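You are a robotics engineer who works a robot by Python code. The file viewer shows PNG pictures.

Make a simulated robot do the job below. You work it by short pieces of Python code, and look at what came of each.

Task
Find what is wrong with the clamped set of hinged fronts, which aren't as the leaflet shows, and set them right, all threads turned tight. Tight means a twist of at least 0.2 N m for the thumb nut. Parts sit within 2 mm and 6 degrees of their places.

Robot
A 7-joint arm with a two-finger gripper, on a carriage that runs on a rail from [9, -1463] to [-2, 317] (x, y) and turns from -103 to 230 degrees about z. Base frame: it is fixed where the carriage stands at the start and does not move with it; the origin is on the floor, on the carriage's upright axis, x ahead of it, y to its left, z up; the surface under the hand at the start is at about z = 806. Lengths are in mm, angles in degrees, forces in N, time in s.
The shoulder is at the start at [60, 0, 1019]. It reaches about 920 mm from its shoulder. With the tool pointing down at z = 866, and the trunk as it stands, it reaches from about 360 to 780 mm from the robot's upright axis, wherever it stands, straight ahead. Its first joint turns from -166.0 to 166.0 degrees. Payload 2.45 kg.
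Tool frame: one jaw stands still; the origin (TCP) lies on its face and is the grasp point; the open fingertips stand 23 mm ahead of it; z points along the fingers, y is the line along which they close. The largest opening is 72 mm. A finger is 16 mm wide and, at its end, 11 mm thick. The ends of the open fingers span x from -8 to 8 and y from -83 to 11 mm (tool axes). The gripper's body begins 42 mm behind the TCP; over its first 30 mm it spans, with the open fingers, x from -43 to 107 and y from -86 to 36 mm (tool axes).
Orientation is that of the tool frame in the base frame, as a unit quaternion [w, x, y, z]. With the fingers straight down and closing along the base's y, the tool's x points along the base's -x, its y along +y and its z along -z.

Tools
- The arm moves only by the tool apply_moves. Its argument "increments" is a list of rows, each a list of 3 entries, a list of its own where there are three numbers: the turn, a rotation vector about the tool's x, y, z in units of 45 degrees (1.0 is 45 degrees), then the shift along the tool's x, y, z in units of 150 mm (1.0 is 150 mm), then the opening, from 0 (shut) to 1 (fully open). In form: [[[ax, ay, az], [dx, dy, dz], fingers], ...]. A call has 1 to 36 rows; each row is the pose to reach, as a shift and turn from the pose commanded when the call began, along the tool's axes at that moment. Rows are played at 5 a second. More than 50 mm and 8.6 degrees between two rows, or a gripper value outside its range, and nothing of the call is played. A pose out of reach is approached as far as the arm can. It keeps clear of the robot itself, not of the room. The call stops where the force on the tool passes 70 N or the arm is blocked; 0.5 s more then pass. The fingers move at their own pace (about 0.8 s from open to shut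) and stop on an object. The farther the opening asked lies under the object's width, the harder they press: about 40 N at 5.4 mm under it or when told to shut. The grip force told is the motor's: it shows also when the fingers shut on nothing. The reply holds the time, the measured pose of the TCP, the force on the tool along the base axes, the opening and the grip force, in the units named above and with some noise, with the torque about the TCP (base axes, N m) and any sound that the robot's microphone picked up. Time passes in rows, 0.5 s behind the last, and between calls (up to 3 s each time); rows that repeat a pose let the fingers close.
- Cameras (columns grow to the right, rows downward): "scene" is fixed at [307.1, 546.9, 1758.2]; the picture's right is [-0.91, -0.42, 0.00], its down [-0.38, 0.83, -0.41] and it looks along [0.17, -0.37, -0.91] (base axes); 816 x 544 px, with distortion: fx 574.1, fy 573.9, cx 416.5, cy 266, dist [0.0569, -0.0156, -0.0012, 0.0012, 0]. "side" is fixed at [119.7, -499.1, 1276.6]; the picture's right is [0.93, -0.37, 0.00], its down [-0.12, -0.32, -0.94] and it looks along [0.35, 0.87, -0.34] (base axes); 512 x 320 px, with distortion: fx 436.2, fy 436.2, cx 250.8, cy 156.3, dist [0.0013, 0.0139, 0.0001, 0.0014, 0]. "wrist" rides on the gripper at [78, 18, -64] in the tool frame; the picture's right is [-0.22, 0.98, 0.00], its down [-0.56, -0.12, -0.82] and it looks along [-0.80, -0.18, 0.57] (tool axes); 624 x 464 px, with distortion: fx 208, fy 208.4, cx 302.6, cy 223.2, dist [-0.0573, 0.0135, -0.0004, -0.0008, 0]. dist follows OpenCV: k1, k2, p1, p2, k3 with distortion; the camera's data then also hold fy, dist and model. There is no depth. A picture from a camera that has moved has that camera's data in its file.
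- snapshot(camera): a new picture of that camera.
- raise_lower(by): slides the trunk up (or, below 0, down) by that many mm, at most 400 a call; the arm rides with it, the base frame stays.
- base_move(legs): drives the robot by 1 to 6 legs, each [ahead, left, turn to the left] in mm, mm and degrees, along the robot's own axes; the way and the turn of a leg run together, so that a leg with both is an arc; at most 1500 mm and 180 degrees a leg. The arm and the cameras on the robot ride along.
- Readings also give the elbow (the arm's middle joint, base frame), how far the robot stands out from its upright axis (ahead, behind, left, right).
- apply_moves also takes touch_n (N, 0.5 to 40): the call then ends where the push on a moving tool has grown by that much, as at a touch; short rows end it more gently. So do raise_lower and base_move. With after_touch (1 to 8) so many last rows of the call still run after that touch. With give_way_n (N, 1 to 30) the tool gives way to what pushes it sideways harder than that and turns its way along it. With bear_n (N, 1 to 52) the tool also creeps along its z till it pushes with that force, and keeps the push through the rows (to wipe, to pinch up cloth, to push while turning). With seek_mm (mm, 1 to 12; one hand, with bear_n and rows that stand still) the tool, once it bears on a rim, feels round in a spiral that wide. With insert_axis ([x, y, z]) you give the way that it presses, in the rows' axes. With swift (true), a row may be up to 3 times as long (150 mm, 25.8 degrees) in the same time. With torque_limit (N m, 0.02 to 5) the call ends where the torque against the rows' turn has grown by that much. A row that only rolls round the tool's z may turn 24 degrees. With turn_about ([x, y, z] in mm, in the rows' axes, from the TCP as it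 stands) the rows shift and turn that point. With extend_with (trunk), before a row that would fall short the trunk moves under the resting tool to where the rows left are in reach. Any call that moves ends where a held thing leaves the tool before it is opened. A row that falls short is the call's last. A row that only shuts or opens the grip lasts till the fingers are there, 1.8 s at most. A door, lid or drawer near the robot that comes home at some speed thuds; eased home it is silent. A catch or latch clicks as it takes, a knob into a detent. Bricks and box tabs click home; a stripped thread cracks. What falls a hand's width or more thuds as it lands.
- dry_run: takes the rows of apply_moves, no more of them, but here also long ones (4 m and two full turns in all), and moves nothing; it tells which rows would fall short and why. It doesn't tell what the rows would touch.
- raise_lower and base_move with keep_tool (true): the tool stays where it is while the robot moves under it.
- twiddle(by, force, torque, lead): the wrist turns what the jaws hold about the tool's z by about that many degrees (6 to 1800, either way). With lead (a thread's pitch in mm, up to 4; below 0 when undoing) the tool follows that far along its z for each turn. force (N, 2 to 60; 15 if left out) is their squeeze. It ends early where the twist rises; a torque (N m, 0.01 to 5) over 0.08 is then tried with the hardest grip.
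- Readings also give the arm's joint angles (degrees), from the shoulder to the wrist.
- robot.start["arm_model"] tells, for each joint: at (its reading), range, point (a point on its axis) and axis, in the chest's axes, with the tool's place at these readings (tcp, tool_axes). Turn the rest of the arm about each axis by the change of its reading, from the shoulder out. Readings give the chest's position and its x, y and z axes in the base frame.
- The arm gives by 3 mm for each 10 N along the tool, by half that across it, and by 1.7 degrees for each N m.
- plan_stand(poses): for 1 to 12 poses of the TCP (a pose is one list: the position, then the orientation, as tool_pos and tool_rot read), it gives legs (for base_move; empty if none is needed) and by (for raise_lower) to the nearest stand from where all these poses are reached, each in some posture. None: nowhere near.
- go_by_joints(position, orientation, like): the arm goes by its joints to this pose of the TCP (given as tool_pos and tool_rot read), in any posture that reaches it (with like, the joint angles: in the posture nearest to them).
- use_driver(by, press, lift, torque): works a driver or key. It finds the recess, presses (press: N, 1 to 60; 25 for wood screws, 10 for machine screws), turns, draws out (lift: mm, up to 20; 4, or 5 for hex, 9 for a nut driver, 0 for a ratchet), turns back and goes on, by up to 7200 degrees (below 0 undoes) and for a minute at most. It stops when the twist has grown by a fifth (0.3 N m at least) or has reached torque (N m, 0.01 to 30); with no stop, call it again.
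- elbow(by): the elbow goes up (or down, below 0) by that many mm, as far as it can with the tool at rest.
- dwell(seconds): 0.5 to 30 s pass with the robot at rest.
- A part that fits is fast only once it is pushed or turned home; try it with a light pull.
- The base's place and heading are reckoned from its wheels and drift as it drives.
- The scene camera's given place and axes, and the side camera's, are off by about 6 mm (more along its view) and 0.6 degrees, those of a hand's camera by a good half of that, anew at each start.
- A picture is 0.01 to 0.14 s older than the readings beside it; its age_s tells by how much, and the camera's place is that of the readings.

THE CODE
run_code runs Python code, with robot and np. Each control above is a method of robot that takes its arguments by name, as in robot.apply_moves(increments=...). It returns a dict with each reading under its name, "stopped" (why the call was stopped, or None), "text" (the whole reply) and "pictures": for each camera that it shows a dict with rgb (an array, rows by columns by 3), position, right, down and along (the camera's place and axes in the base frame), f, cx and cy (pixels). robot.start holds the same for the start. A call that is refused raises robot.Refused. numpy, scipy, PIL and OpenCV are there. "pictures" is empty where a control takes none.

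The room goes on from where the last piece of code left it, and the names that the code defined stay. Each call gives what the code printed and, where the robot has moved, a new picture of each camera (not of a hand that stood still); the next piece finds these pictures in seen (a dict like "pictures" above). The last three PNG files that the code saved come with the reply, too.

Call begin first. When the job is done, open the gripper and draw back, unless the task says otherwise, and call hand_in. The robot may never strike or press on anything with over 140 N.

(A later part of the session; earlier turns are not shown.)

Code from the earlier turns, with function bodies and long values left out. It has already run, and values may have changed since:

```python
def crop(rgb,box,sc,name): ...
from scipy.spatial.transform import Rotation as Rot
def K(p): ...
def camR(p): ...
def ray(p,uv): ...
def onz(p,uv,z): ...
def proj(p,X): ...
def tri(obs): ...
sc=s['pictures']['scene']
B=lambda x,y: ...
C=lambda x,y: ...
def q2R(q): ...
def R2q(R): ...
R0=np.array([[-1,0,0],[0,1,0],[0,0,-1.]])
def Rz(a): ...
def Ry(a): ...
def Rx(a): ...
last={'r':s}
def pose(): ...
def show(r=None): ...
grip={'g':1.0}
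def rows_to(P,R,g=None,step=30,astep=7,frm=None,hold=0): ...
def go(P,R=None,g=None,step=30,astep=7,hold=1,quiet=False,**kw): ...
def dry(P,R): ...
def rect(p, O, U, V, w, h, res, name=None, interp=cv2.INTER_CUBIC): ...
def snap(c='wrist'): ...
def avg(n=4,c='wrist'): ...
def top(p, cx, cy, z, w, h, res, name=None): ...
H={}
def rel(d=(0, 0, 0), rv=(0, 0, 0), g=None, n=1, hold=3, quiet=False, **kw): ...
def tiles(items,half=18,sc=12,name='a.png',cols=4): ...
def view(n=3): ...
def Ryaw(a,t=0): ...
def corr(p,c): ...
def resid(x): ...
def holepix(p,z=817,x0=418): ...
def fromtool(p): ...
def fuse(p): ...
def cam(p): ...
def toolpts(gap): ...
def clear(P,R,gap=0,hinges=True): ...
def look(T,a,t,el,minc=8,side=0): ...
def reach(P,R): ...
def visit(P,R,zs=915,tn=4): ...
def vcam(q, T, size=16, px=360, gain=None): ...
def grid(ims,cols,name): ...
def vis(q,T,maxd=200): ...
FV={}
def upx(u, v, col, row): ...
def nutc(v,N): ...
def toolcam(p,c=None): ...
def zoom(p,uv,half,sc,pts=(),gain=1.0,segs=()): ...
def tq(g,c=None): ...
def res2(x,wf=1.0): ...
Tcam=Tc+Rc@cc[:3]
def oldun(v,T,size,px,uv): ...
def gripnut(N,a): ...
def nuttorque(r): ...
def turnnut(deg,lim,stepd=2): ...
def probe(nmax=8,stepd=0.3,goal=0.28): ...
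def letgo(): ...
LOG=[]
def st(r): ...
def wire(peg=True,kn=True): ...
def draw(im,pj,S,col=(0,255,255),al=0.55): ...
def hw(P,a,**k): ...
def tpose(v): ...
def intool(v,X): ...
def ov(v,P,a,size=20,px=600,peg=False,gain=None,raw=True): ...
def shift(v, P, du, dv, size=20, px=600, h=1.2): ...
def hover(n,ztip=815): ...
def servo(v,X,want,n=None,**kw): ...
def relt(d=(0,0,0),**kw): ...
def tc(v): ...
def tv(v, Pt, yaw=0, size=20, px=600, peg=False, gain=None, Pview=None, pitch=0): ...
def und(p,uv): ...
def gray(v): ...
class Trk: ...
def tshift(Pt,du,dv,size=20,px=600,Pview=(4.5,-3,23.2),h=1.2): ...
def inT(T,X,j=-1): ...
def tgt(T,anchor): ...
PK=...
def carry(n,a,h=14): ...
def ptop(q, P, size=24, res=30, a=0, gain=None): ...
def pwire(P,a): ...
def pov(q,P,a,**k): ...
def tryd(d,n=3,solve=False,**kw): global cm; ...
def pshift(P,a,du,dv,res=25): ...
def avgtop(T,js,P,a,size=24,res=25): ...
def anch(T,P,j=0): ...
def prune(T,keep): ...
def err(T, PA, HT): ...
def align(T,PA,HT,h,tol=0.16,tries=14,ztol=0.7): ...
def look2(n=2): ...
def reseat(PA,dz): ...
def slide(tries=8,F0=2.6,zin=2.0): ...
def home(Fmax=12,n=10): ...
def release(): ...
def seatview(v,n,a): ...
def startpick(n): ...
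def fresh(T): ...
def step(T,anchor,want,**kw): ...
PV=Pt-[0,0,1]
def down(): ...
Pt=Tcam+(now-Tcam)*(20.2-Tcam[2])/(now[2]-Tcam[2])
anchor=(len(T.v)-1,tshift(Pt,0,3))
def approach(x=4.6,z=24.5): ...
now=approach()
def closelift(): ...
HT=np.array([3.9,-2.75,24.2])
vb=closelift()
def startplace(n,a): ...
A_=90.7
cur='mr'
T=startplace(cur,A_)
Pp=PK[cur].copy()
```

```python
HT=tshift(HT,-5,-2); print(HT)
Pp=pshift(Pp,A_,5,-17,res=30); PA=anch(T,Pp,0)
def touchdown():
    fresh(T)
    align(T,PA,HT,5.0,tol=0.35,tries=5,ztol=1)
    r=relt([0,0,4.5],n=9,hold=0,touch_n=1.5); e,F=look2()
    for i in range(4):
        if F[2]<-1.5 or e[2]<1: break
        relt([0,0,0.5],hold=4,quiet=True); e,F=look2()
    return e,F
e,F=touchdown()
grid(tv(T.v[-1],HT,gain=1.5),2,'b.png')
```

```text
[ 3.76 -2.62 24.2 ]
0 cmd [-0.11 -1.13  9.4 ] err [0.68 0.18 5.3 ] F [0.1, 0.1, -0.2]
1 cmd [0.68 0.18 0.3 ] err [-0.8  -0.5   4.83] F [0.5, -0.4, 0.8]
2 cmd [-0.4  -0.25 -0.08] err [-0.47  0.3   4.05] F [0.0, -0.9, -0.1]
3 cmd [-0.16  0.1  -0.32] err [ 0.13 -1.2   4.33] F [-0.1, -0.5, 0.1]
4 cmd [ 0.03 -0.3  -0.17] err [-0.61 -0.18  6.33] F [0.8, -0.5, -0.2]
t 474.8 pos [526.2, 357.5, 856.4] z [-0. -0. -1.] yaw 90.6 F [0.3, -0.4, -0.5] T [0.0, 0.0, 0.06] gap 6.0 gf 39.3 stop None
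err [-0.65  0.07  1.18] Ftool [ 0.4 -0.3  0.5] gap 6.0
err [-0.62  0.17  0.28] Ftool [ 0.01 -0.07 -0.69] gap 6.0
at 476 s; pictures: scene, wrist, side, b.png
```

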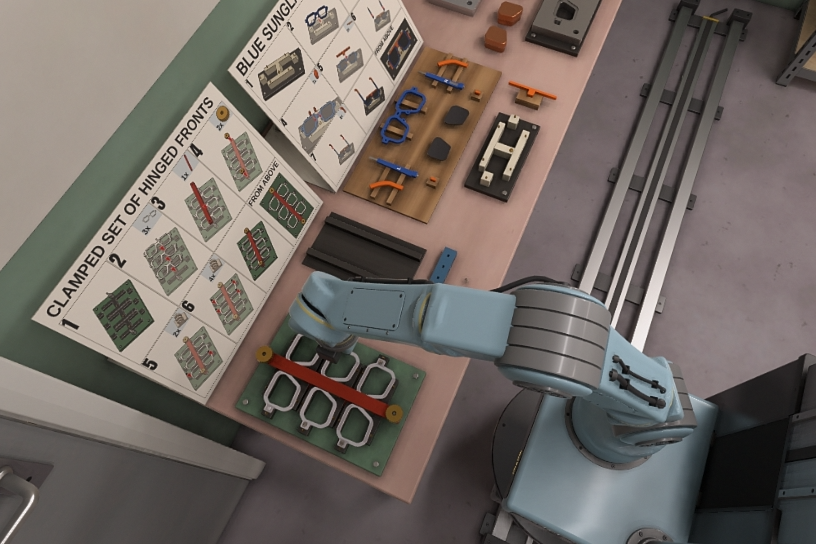

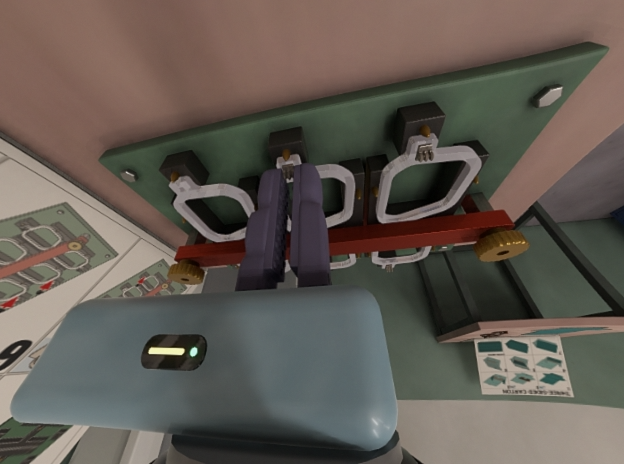

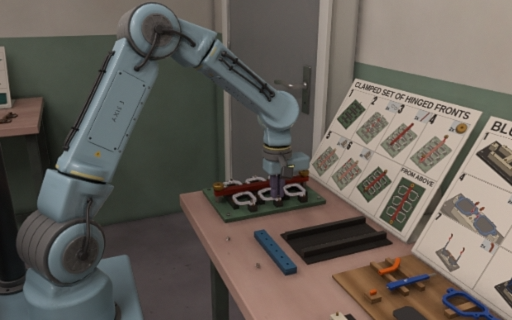

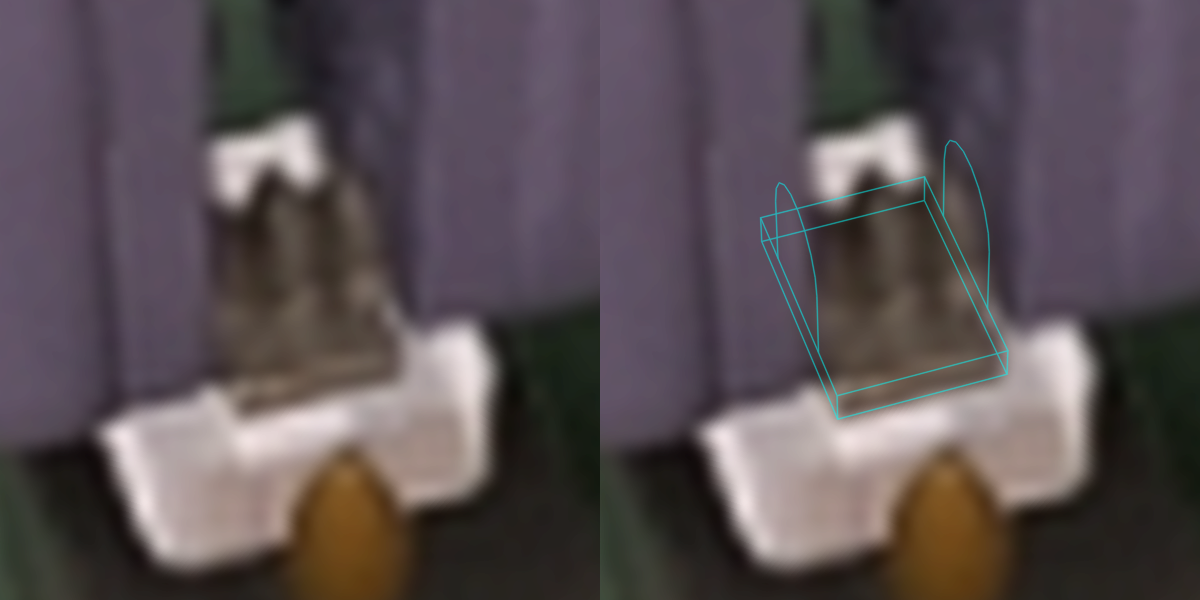

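```python
home(Fmax=11)
grid(tv(T.v[-1],HT,gain=1.5),2,'b.png')
```

```text
** heard snap
  ## heard: snap
err [-0.21 -0.04  0.33] Ftool [-0.8   0.97 -5.74] gap 6.0
err [-0.22 -0.02  0.28] Ftool [-0.36  0.04 -4.78] gap 6.0
err [-0.22 -0.01  0.21] Ftool [ 0.11  0.79 -7.54] gap 6.0
err [-0.23  0.04  0.16] Ftool [-0.04  0.49 -9.48] gap 6.0
err [-0.23  0.06  0.14] Ftool [ 0.01  0.56 -9.58] gap 6.0
err [-0.24  0.11  0.14] Ftool [ -0.35   0.19 -11.61] gap 6.0
at 484 s; pictures: scene, wrist, side, b.png
```

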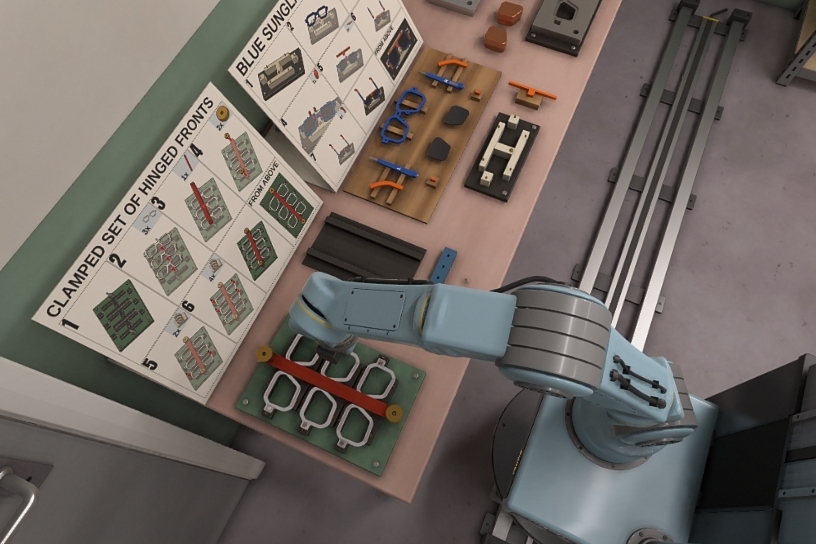

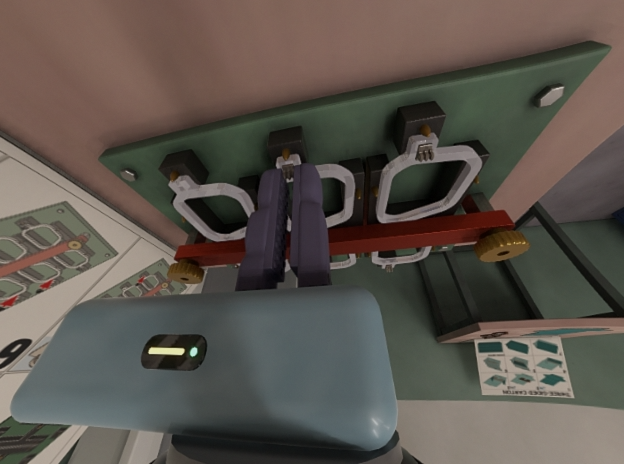

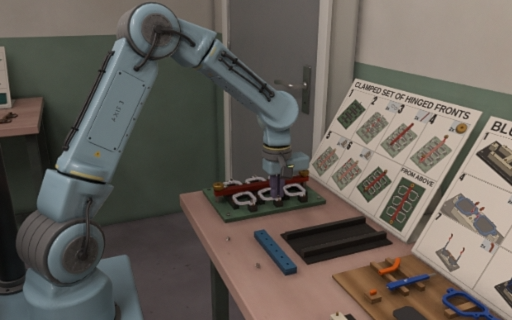

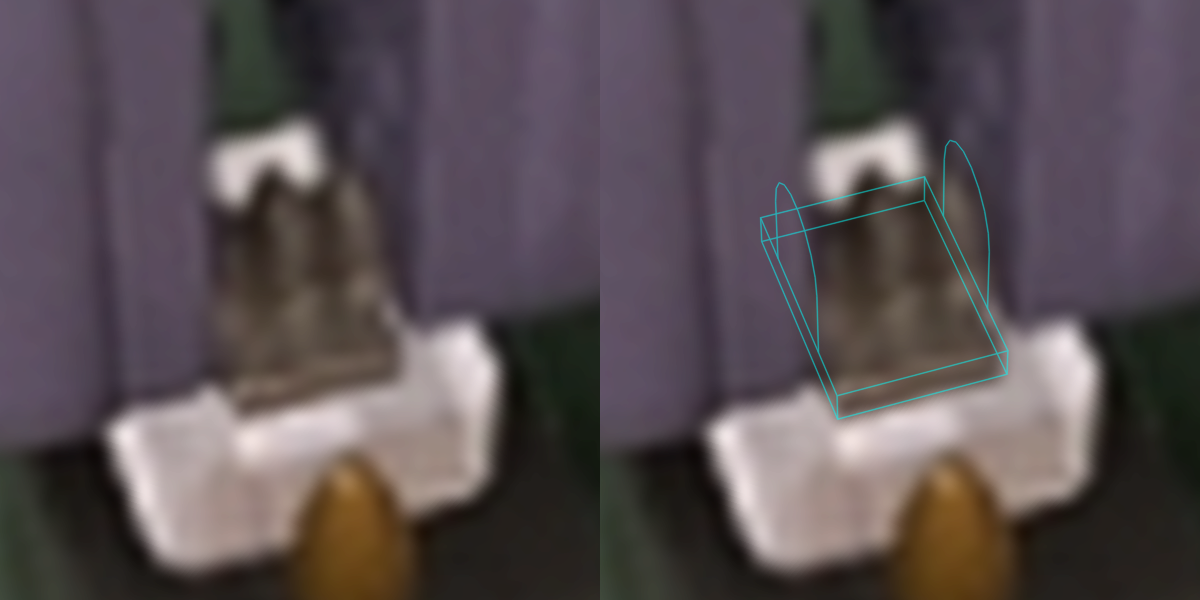

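```python
v=release()
grid(seatview(v,'mr',A_)+seatview(v,'nr',A_),2,'b.png')
H.pop('h3',None)
cur='h4'; T,Pt=startpick(cur)
PV=Pt-[0,0,1]
grid(tv(T.v[0],Pt,Pview=PV),2,'a.png')
```

```text
err [-0.19  0.1   0.24] Ftool [ 1.93 -0.55 -6.81] gap 6.0
t 488.7 pos [523.1, 357.0, 866.8] z [ 0. -0. -1.] yaw 90.8 F [-0.5, 0.4, 0.7] T [0.03, 0.0, -0.01] gap 12.0 gf 0.0 stop None
t 496.4 pos [392.9, 155.2, 837.8] z [-0.  0. -1.] yaw 30.5 F [0.1, 0.2, 0.9] T [0.03, 0.0, 0.03] gap 14.5 gf 0.0 stop None
[0.15 0.13 0.02]
hinge in tool [ 4.8  -5.84 34.63]
at 496 s; pictures: scene, wrist, side, b.png, a.png
```

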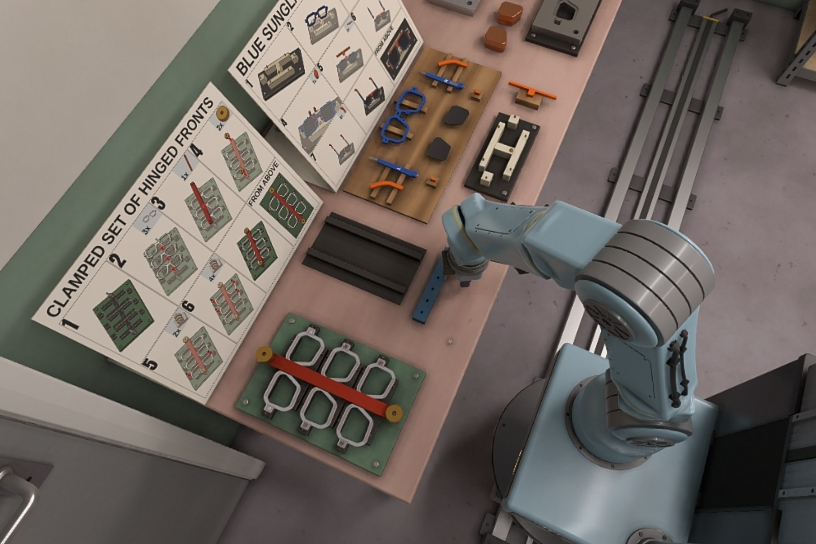

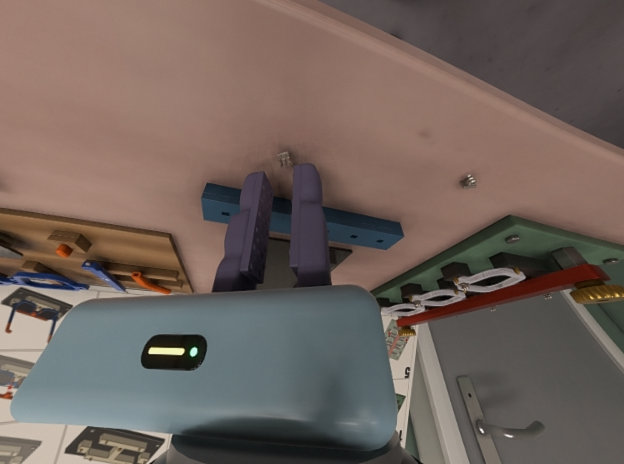

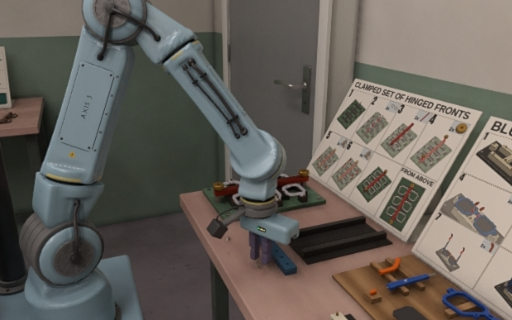

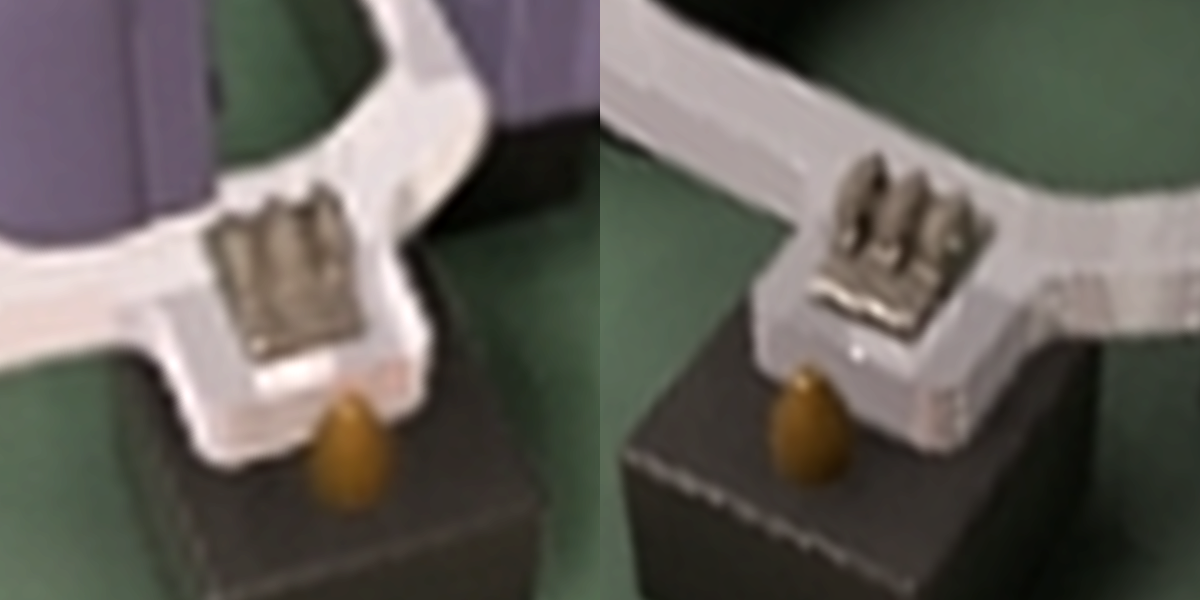

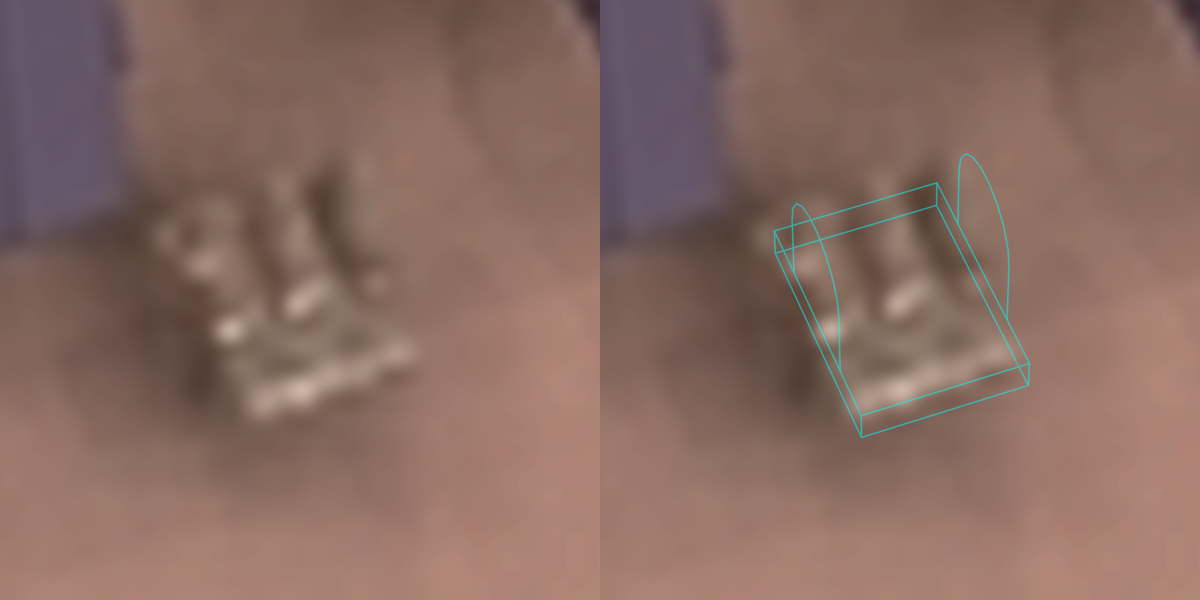

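```python
Pt=tshift(Pt,-14,-10,Pview=PV); anchor=(0,Pt); print(Pt)
now=down()
Pt=Tcam+(now-Tcam)*(20.2-Tcam[2])/(now[2]-Tcam[2]); print(Pt)
anchor=(len(T.v)-1,Pt); ims=tv(T.v[-1],Pt)
def approach(x=4.6,z=24.4,y=-3.45,ylim=-3.95,ztol=(0.7,0.6),xtol=1.0,y0=-5.0):
    fresh(T); now=inT(T,tgt(T,anchor))
    cum=np.zeros(3); offs=[]
    for i in range(10):
        if i==0: d=now-np.array([x,y0,z+0.6])
        else: d=np.mean(offs[-5:],0)-np.array([x,y,z])-cum
        if i>1 and np.linalg.norm(d)<0.8:
            rows=[[[0,0,0],list(map(float,q/150)),float(grip['g'])] for q in (d+[0,1.2,-1],d+[0,1.2,-1],d,d,d,d)]
            st(robot.apply_moves(increments=rows))
        else: relt(d,n=3,quiet=True)
        cum+=d; T.add(view(3)); now=inT(T,tgt(T,anchor)); offs.append(now+cum); print('cmd',d,'now',now)
        if now[1]>ylim and z-ztol[0]<now[2]<z+ztol[1] and abs(now[0]-x)<xtol: break
    return now
now=approach()
grid(ims+tv(T.v[-1],now),2,'a.png')
```

```text
[ 4.24 -5.56 34.63]
cmd [-0.26  0.75  3.12] -> now [ 4.39 -6.36 31.46] F [-0.3, -0.8, -0.1]
t 501.0 pos [393.3, 154.8, 823.4] z [-0.  0. -1.] yaw 30.5 F [0.6, 0.1, -0.2] T [0.0, 0.0, 0.03] gap 14.5 gf 0.1 stop stopped in row 14: the force on the tool changed by as much as was asked; the commanded pose now lies on the row's line, as far along as the tool got
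t 502.1 pos [392.8, 155.2, 824.5] z [-0.  0. -1.] yaw 30.5 F [0.5, 0.8, 2.8] T [-0.07, -0.02, 0.02] gap 14.5 gf 0.0 stop None
touch [392.29 155.38 823.75] [ 3.81 -6.06 20.86]
[ 4.38 -5.84 20.2 ]
cmd [-0.22 -0.84 -4.8 ] now [ 4.15 -4.5  23.97]
cmd [-0.45 -1.05 -0.43] now [ 5.12 -4.44 24.95]
cmd [ 0.26 -0.5   0.28] now [ 5.07 -3.38 25.01]
cmd [0.16 0.02 0.2 ] now [ 4.58 -4.   23.41]
cmd [-0.01 -0.14 -0.25] now [ 4.47 -2.94 24.06]
at 509 s; pictures: scene, wrist, side, a.png
```

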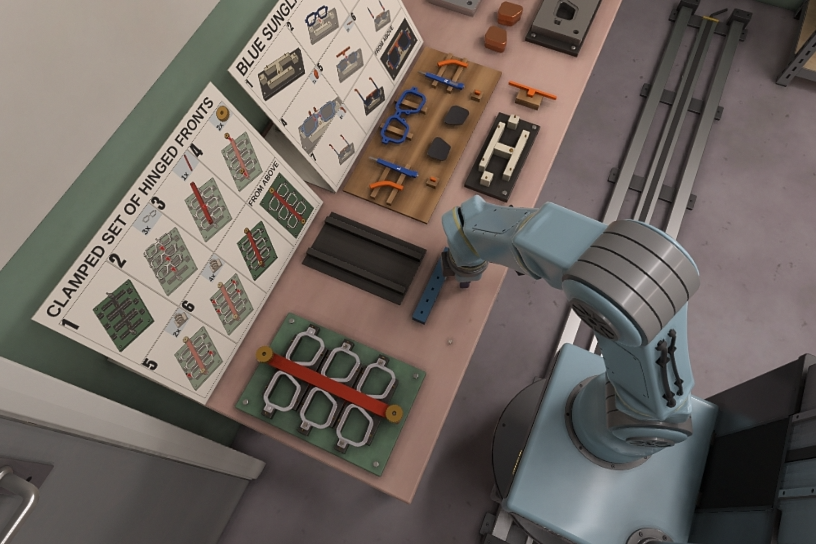

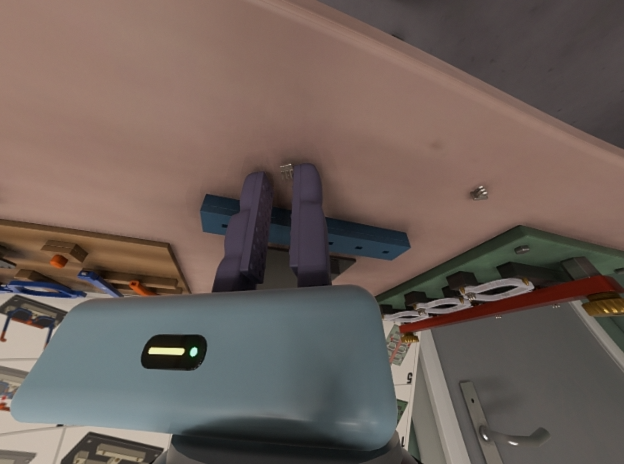

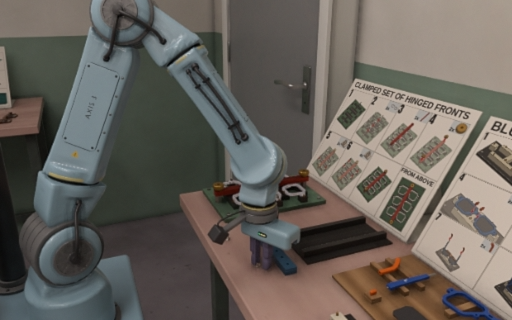

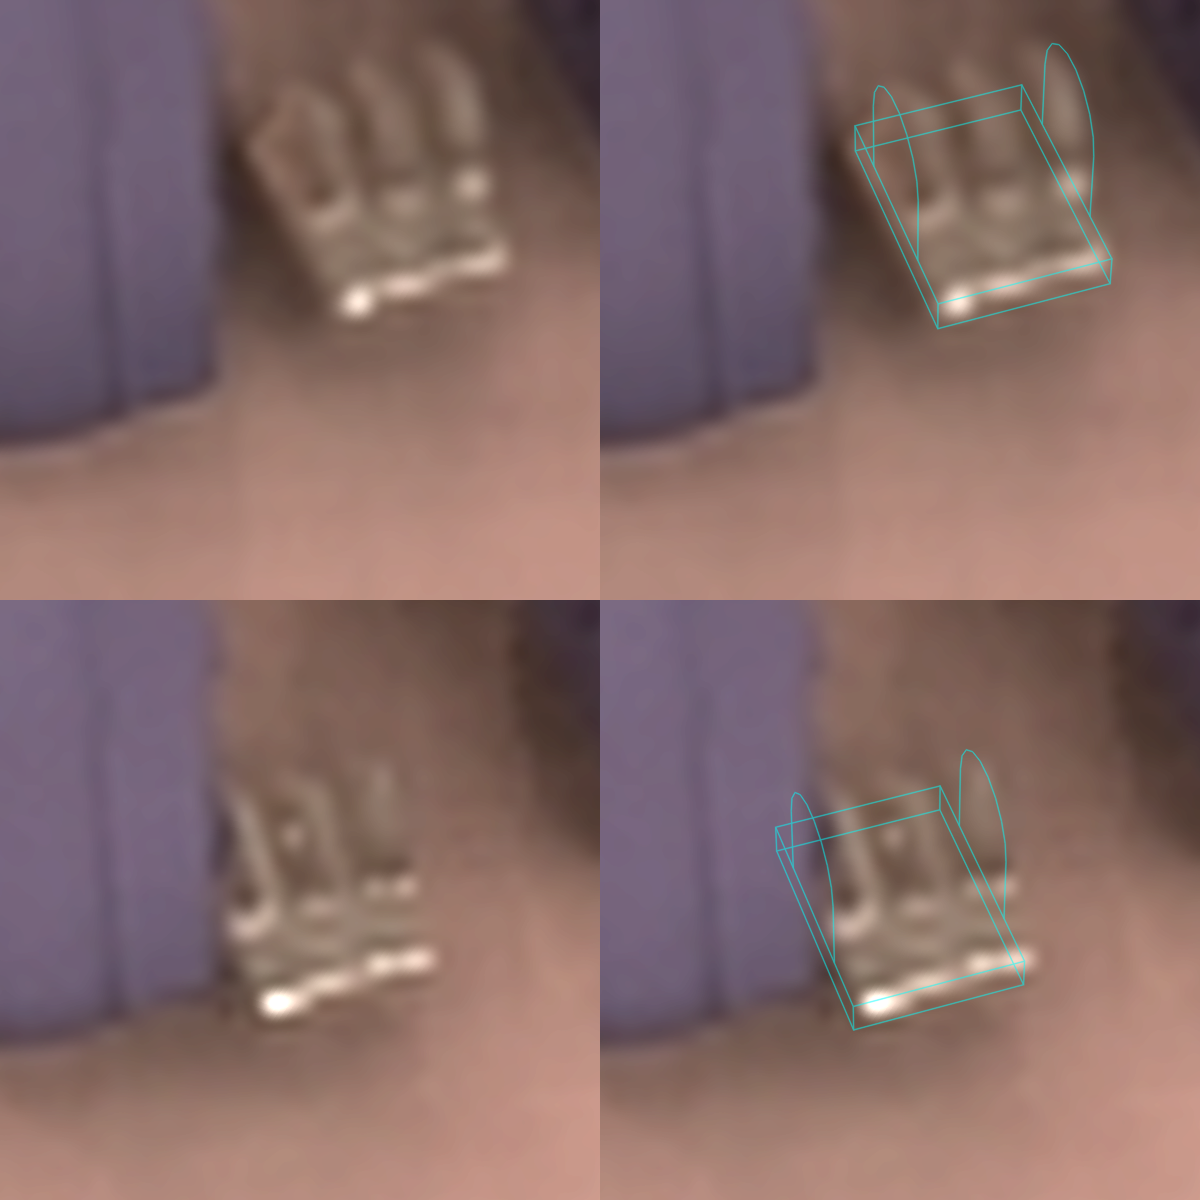

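```python
HT=np.array([4.5,-2.7,24.06])
vb=closelift()
grid(tv(vb,HT),2,'b.png')
assert 5.5<last['r']['finger_gap']<6.6
H.pop('h4',None)
A_=90.7; cur='fr'
T=startplace(cur,A_); Pp=PK[cur].copy()
grid(avgtop(T,[0,3,4,5,6],Pp,A_,size=20,res=30)+tv(T.v[1],HT),2,'a.png')
```

```text
t 511.2 pos [393.8, 152.8, 827.6] z [-0.  0. -1.] yaw 30.5 F [0.2, 0.8, -0.2] T [0.01, 0.03, 0.0] gap 5.9 gf 39.3 stop None
t 512.9 pos [394.7, 153.0, 842.4] z [-0.  0. -1.] yaw 30.5 F [0.1, 0.1, -0.2] T [-0.03, 0.0, -0.01] gap 5.9 gf 38.8 stop None
t 520.3 pos [588.6, 357.5, 867.2] z [-0.  0. -1.] yaw 90.8 F [0.1, -0.5, -0.1] T [-0.01, -0.02, 0.01] gap 5.9 gf 39.7 stop None
[0.12 0.16 0.08 0.06 0.09 0.06]
at 528 s; pictures: scene, wrist, side, b.png, a.png
```

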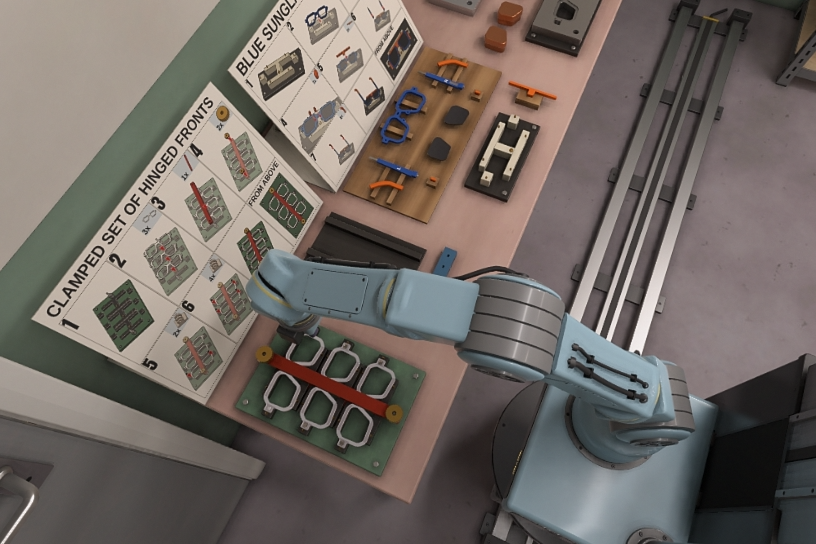

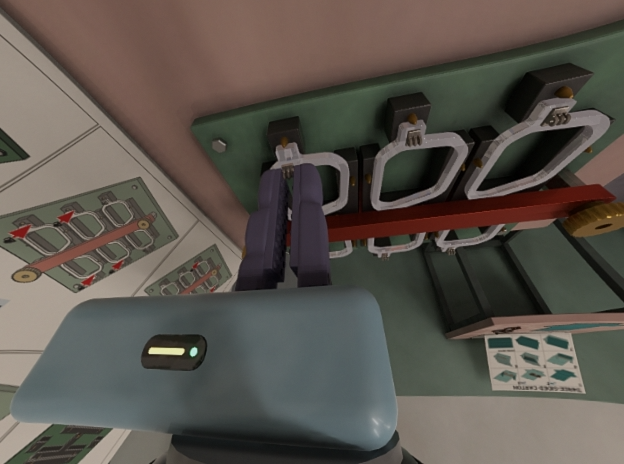

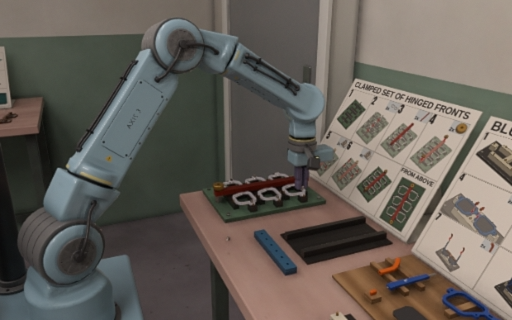

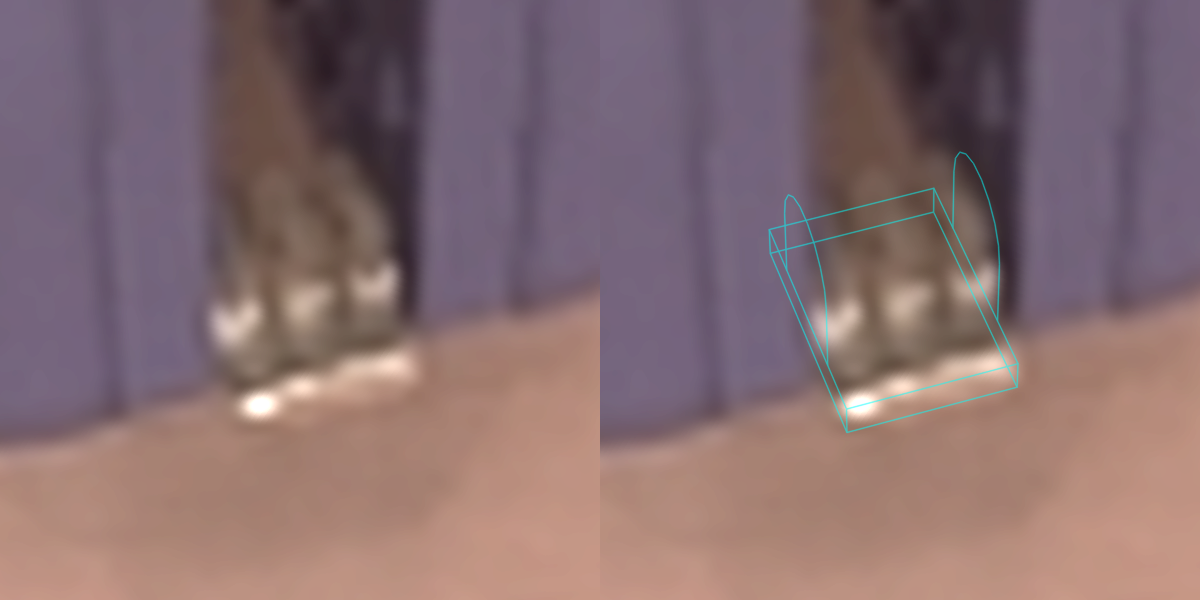

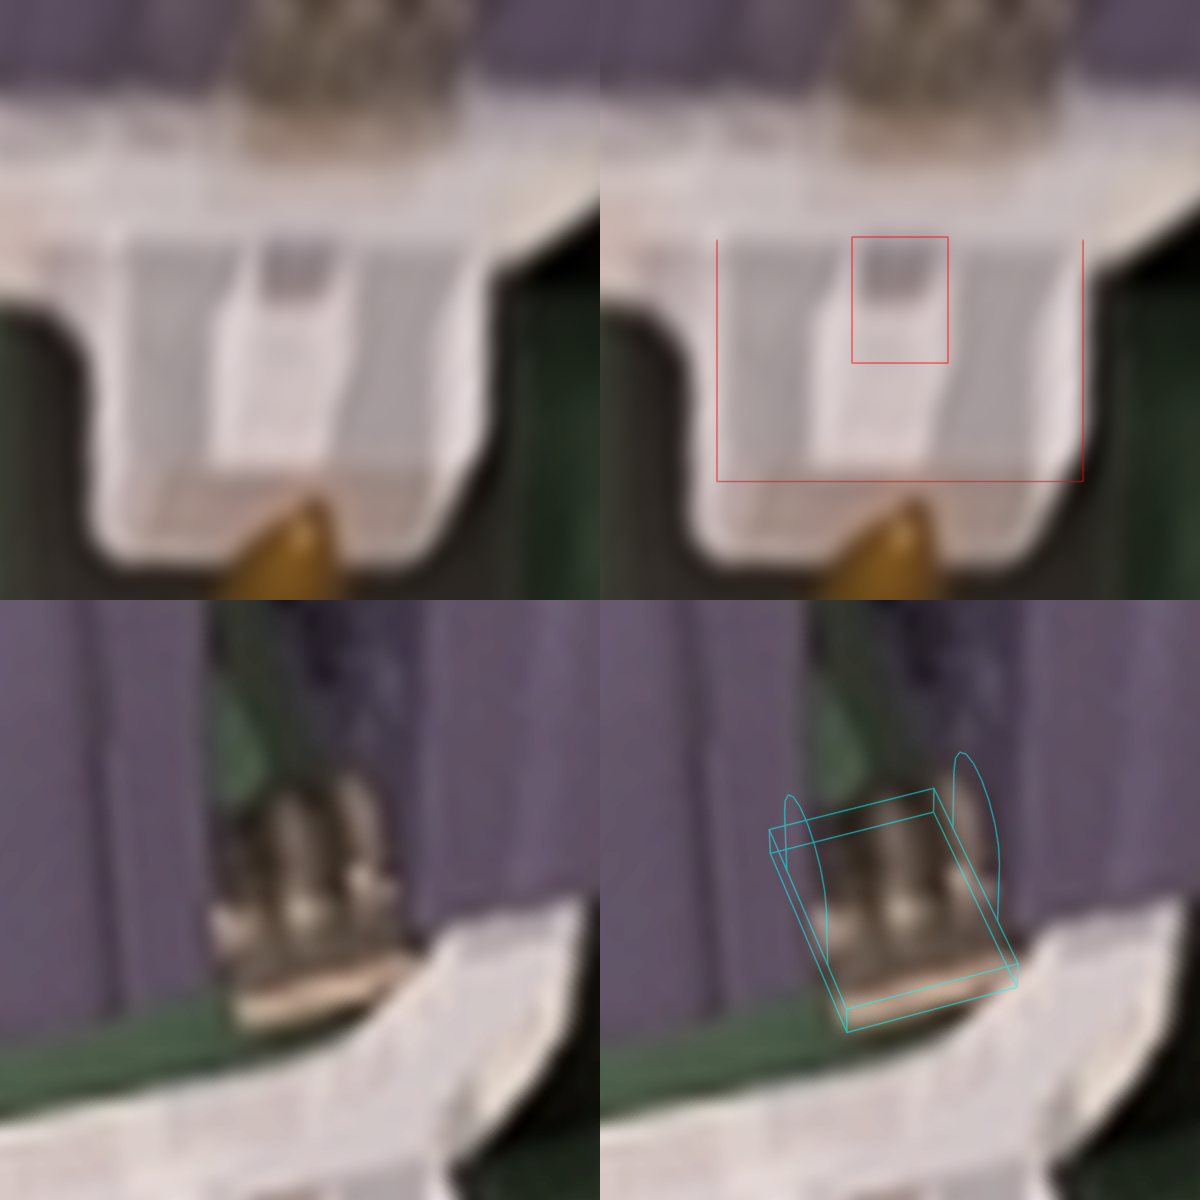

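```python
HT=tshift(HT,-6,-5); print(HT)
Pp=pshift(Pp,A_,7,-6,res=30); PA=anch(T,Pp,0)
e,F=touchdown()
if e[2]>1.8: slide(tries=6,zin=1.7)
grid(tv(T.v[-1],HT,gain=1.5),2,'b.png')
```

```text
[ 4.23 -2.58 24.06]
0 cmd [-1.4  -1.67  7.42] err [0.76 0.26 4.56] F [0.1, 0.2, 0.2]
1 cmd [ 0.76  0.26 -0.44] err [ 0.08 -0.54  4.95] F [0.3, -0.4, 0.2]
2 cmd [ 0.04 -0.27 -0.02] err [0.06 0.69 4.95] F [0.2, -1.0, 0.7]
3 cmd [ 0.02  0.23 -0.02] err [0.11 0.74 5.65] F [-1.2, 0.7, 0.0]
4 cmd [0.03 0.19 0.16] err [-0.18  0.01  4.86] F [-0.4, -0.4, 0.2]
t 535.8 pos [591.5, 357.1, 857.0] z [ 0.  0. -1.] yaw 90.8 F [-0.1, 0.9, 0.0] T [0.01, 0.0, 0.0] gap 5.9 gf 39.4 stop None
err [-0.2   0.19  0.62] Ftool [-0.9   0.09  0.  ] gap 5.9
at 536 s; pictures: scene, wrist, side, b.png
```

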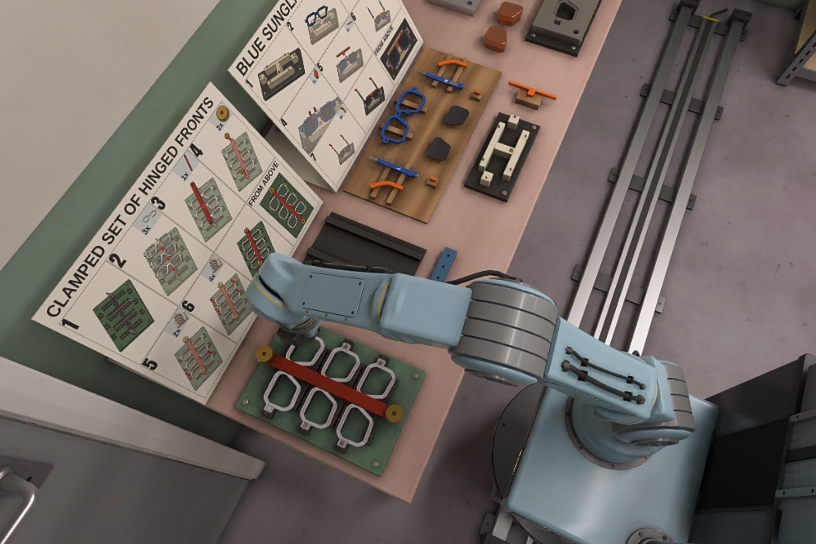

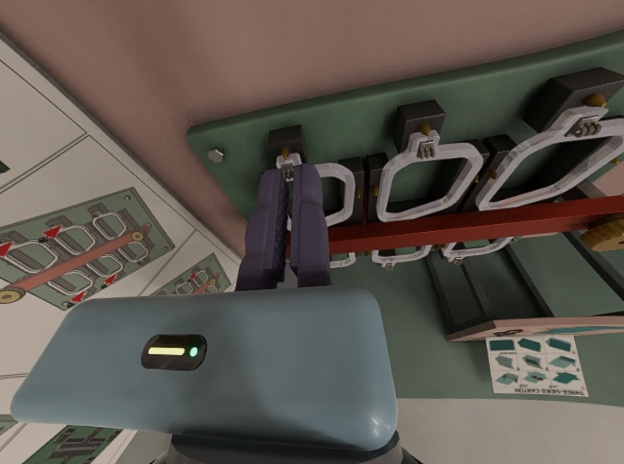

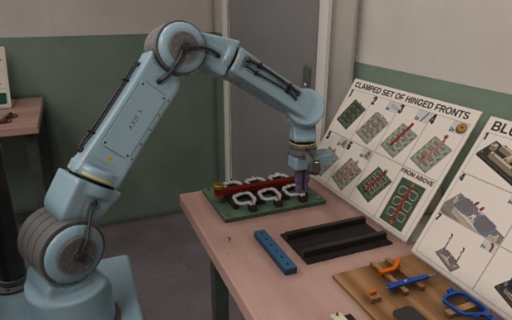

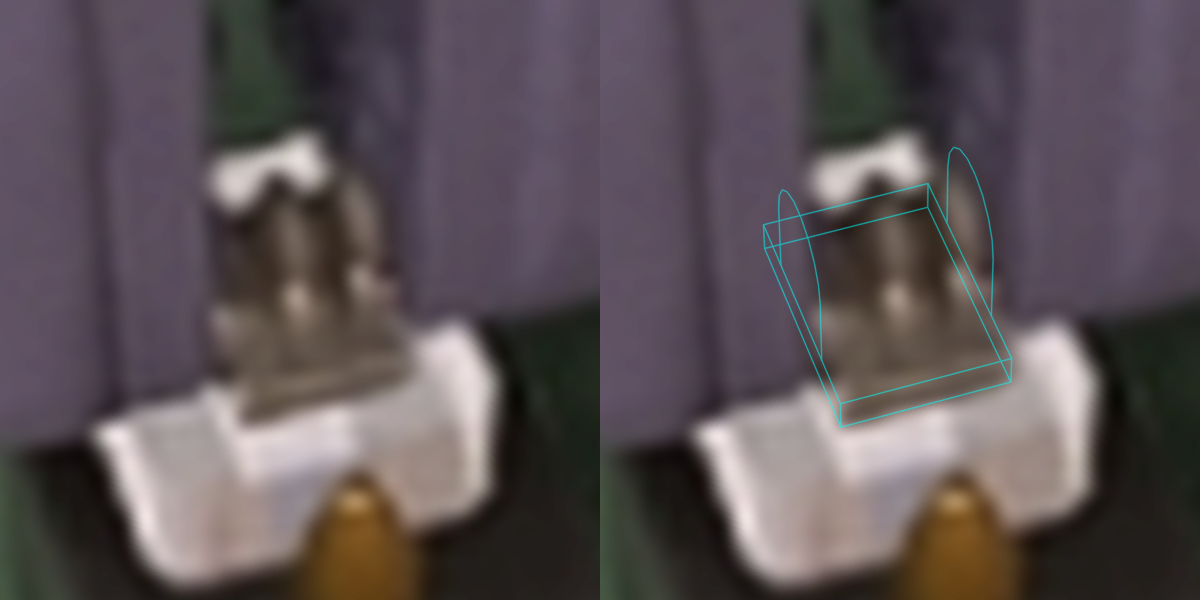

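```python
n0=len(LOG); home(Fmax=10)
assert any('snap' in t for t in LOG[n0:])
v=release()
grid(seatview(v,'fr',A_)+seatview(v,'mr',A_),2,'b.png')
p0,Rp=pose(); go([p0[0],p0[1],920],Rp,quiet=True,hold=0)
Q=np.array([371.5,264.5,803.]); H['h2']=Q
go([425,250,915],R0,quiet=True)
ims=[];QV=[]
for a in (0,90):
    R=Ryaw(a); P=Q+Rz(a)@np.array([52,-15,47]); print(clear(P,R,12))
    go(P+[0,0,25],R,quiet=True); go(P,R,hold=3); v=view(5); QV.append(v)
    ims.append(np.ascontiguousarray(np.clip(top(cam(v),Q[0],Q[1],805.9,24,24,25)*1.4,0,255).astype(np.uint8)))
    go(P+[0,0,25],R,quiet=True,hold=0)
grid(ims,2,'a.png')
```

```text
err [ 0.69 -0.29  0.7 ] Ftool [-0.1   0.09 -0.13] gap 5.9
err [ 0.68 -0.3  -0.17] Ftool [-0.4  -0.25 -2.57] gap 5.9
  ** heard snap
  ## heard: snap
err [ 0.49 -0.15  0.08] Ftool [ 0.48 -0.51 -5.65] gap 5.9
err [ 0.48 -0.15  0.07] Ftool [-0.51  0.13 -7.09] gap 5.9
err [ 0.48 -0.14  0.06] Ftool [-0.01  0.09 -6.91] gap 5.9
err [ 0.47 -0.13  0.05] Ftool [-0.07  0.16 -9.  ] gap 5.9
err [ 0.45 -0.11  0.03] Ftool [ -0.11   0.23 -11.22] gap 5.9
err [ 0.44 -0.11  0.04] Ftool [-0.65  0.3  -6.79] gap 5.9
t 550.0 pos [589.4, 357.9, 867.4] z [ 0.  0. -1.] yaw 91.0 F [0.4, 0.6, -0.1] T [-0.02, 0.0, 0.02] gap 12.0 gf 0.0 stop None
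8.0
t 555.7 pos [422.1, 249.5, 849.1] z [-0.   -0.01 -1.  ] yaw 0.0 F [-0.3, -0.3, -0.4] T [0.0, -0.02, -0.03] gap 12.0 gf 0.0 stop None
14.0089257261219
t 560.5 pos [386.9, 315.7, 849.0] z [ 0. -0. -1.] yaw 90.2 F [-1.0, -1.1, -0.1] T [0.02, 0.01, 0.02] gap 12.0 gf 0.1 stop None
at 561 s; pictures: scene, wrist, side, b.png, a.png
```

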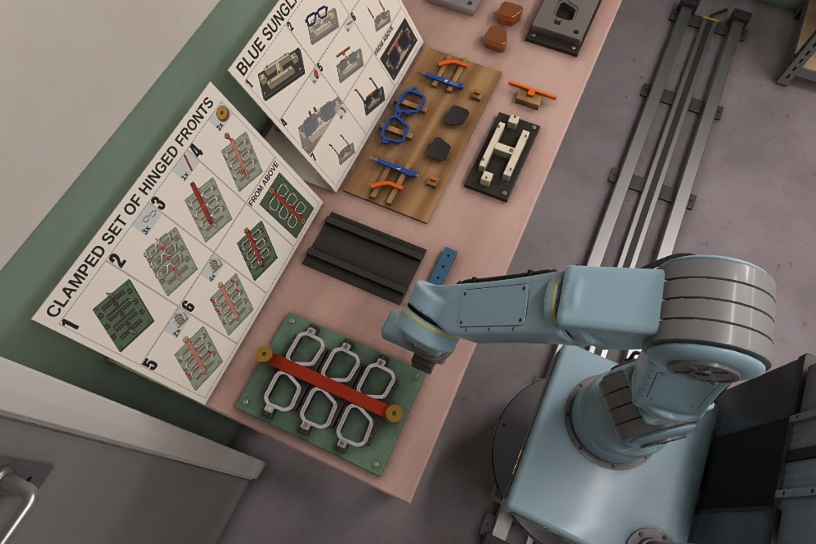

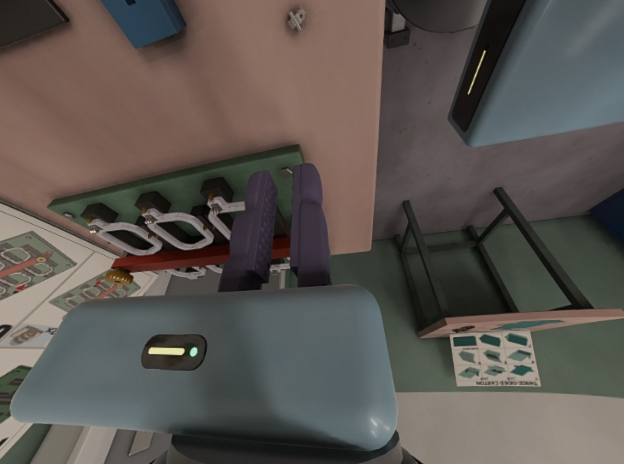

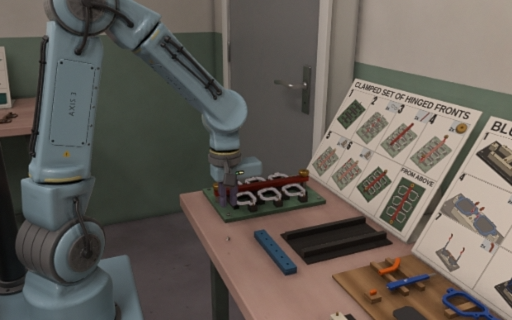

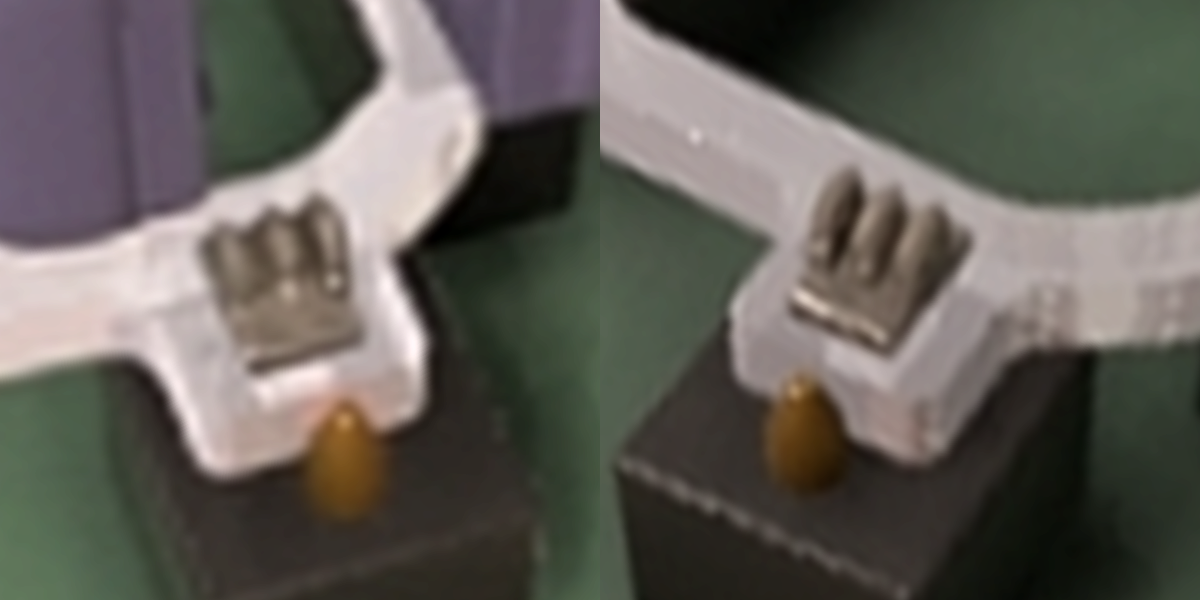

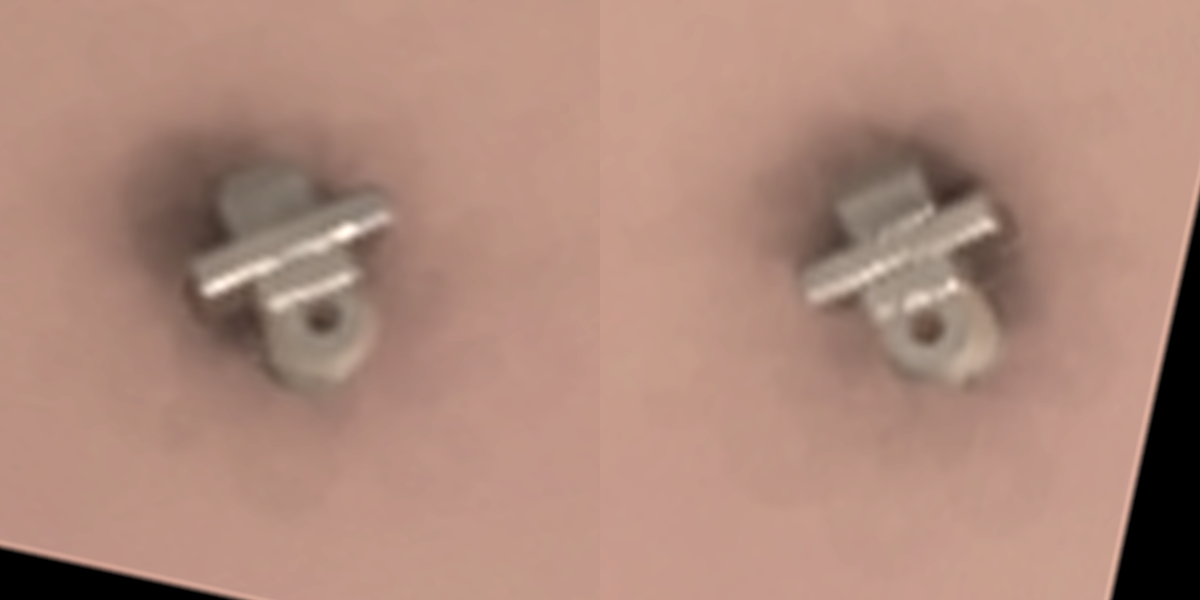

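```python
def path_rows(poses,step=60,astep=15):
    p0,Rc_=pose(); rows=[]; pp,Rp=p0,Rc_
    for P,R in poses:
        P=np.array(P,float); rv=Rot.from_matrix(Rp.T@R).as_rotvec(); n=max(1,int(np.ceil(max(np.linalg.norm(P-pp)/step,np.degrees(np.linalg.norm(rv))/astep))))
        for i in range(1,n+1):
            Pi=pp+(P-pp)*i/n; Ri=Rp@Rot.from_rotvec(rv*i/n).as_matrix()
            rows.append([list(map(float,Rot.from_matrix(Rc_.T@Ri).as_rotvec(degrees=True)/45)),list(map(float,Rc_.T@(Pi-p0)/150)),float(grip['g'])])
        pp,Rp=P,R
    return rows
for a in (90,110):
    Rh=Ryaw(a,-90); Pq=np.array([345,492,813])-Rh@np.array([0,0,20])
    rows=path_rows([([370,400,930],Ryaw(a)),(Pq+[0,0,117],Ryaw(a,-30)),(Pq+[0,0,100],Rh),(Pq,Rh)])
    print(a,len(rows),Pq,robot.dry_run(increments=rows)['text'])
# table's left edge and corner
v=FV[('nl',-90)]; q=cam(T.v[0]); 
print(onz(sc,(411,502),800),onz(sc,(300,450),800))
q=cam(view(2)); print([onz(q,u,800) for u in [(371,251),(340,254.5),(378,150),(383,50)]])
```

```text
90 11 [345. 512. 813.] every row is in reach
110 10 [338.16 510.79 813.  ] every row is in reach
[326.9  524.57 800.  ] [519.21 529.68 800.  ]
[array([329.37, 528.29, 800.  ]), array([374.36, 529.19, 800.  ]), array([330.78, 352.36, 800.  ]), array([331.52, 287.32, 800.  ])]
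at 561 s; pictures: scene, wrist, side
```

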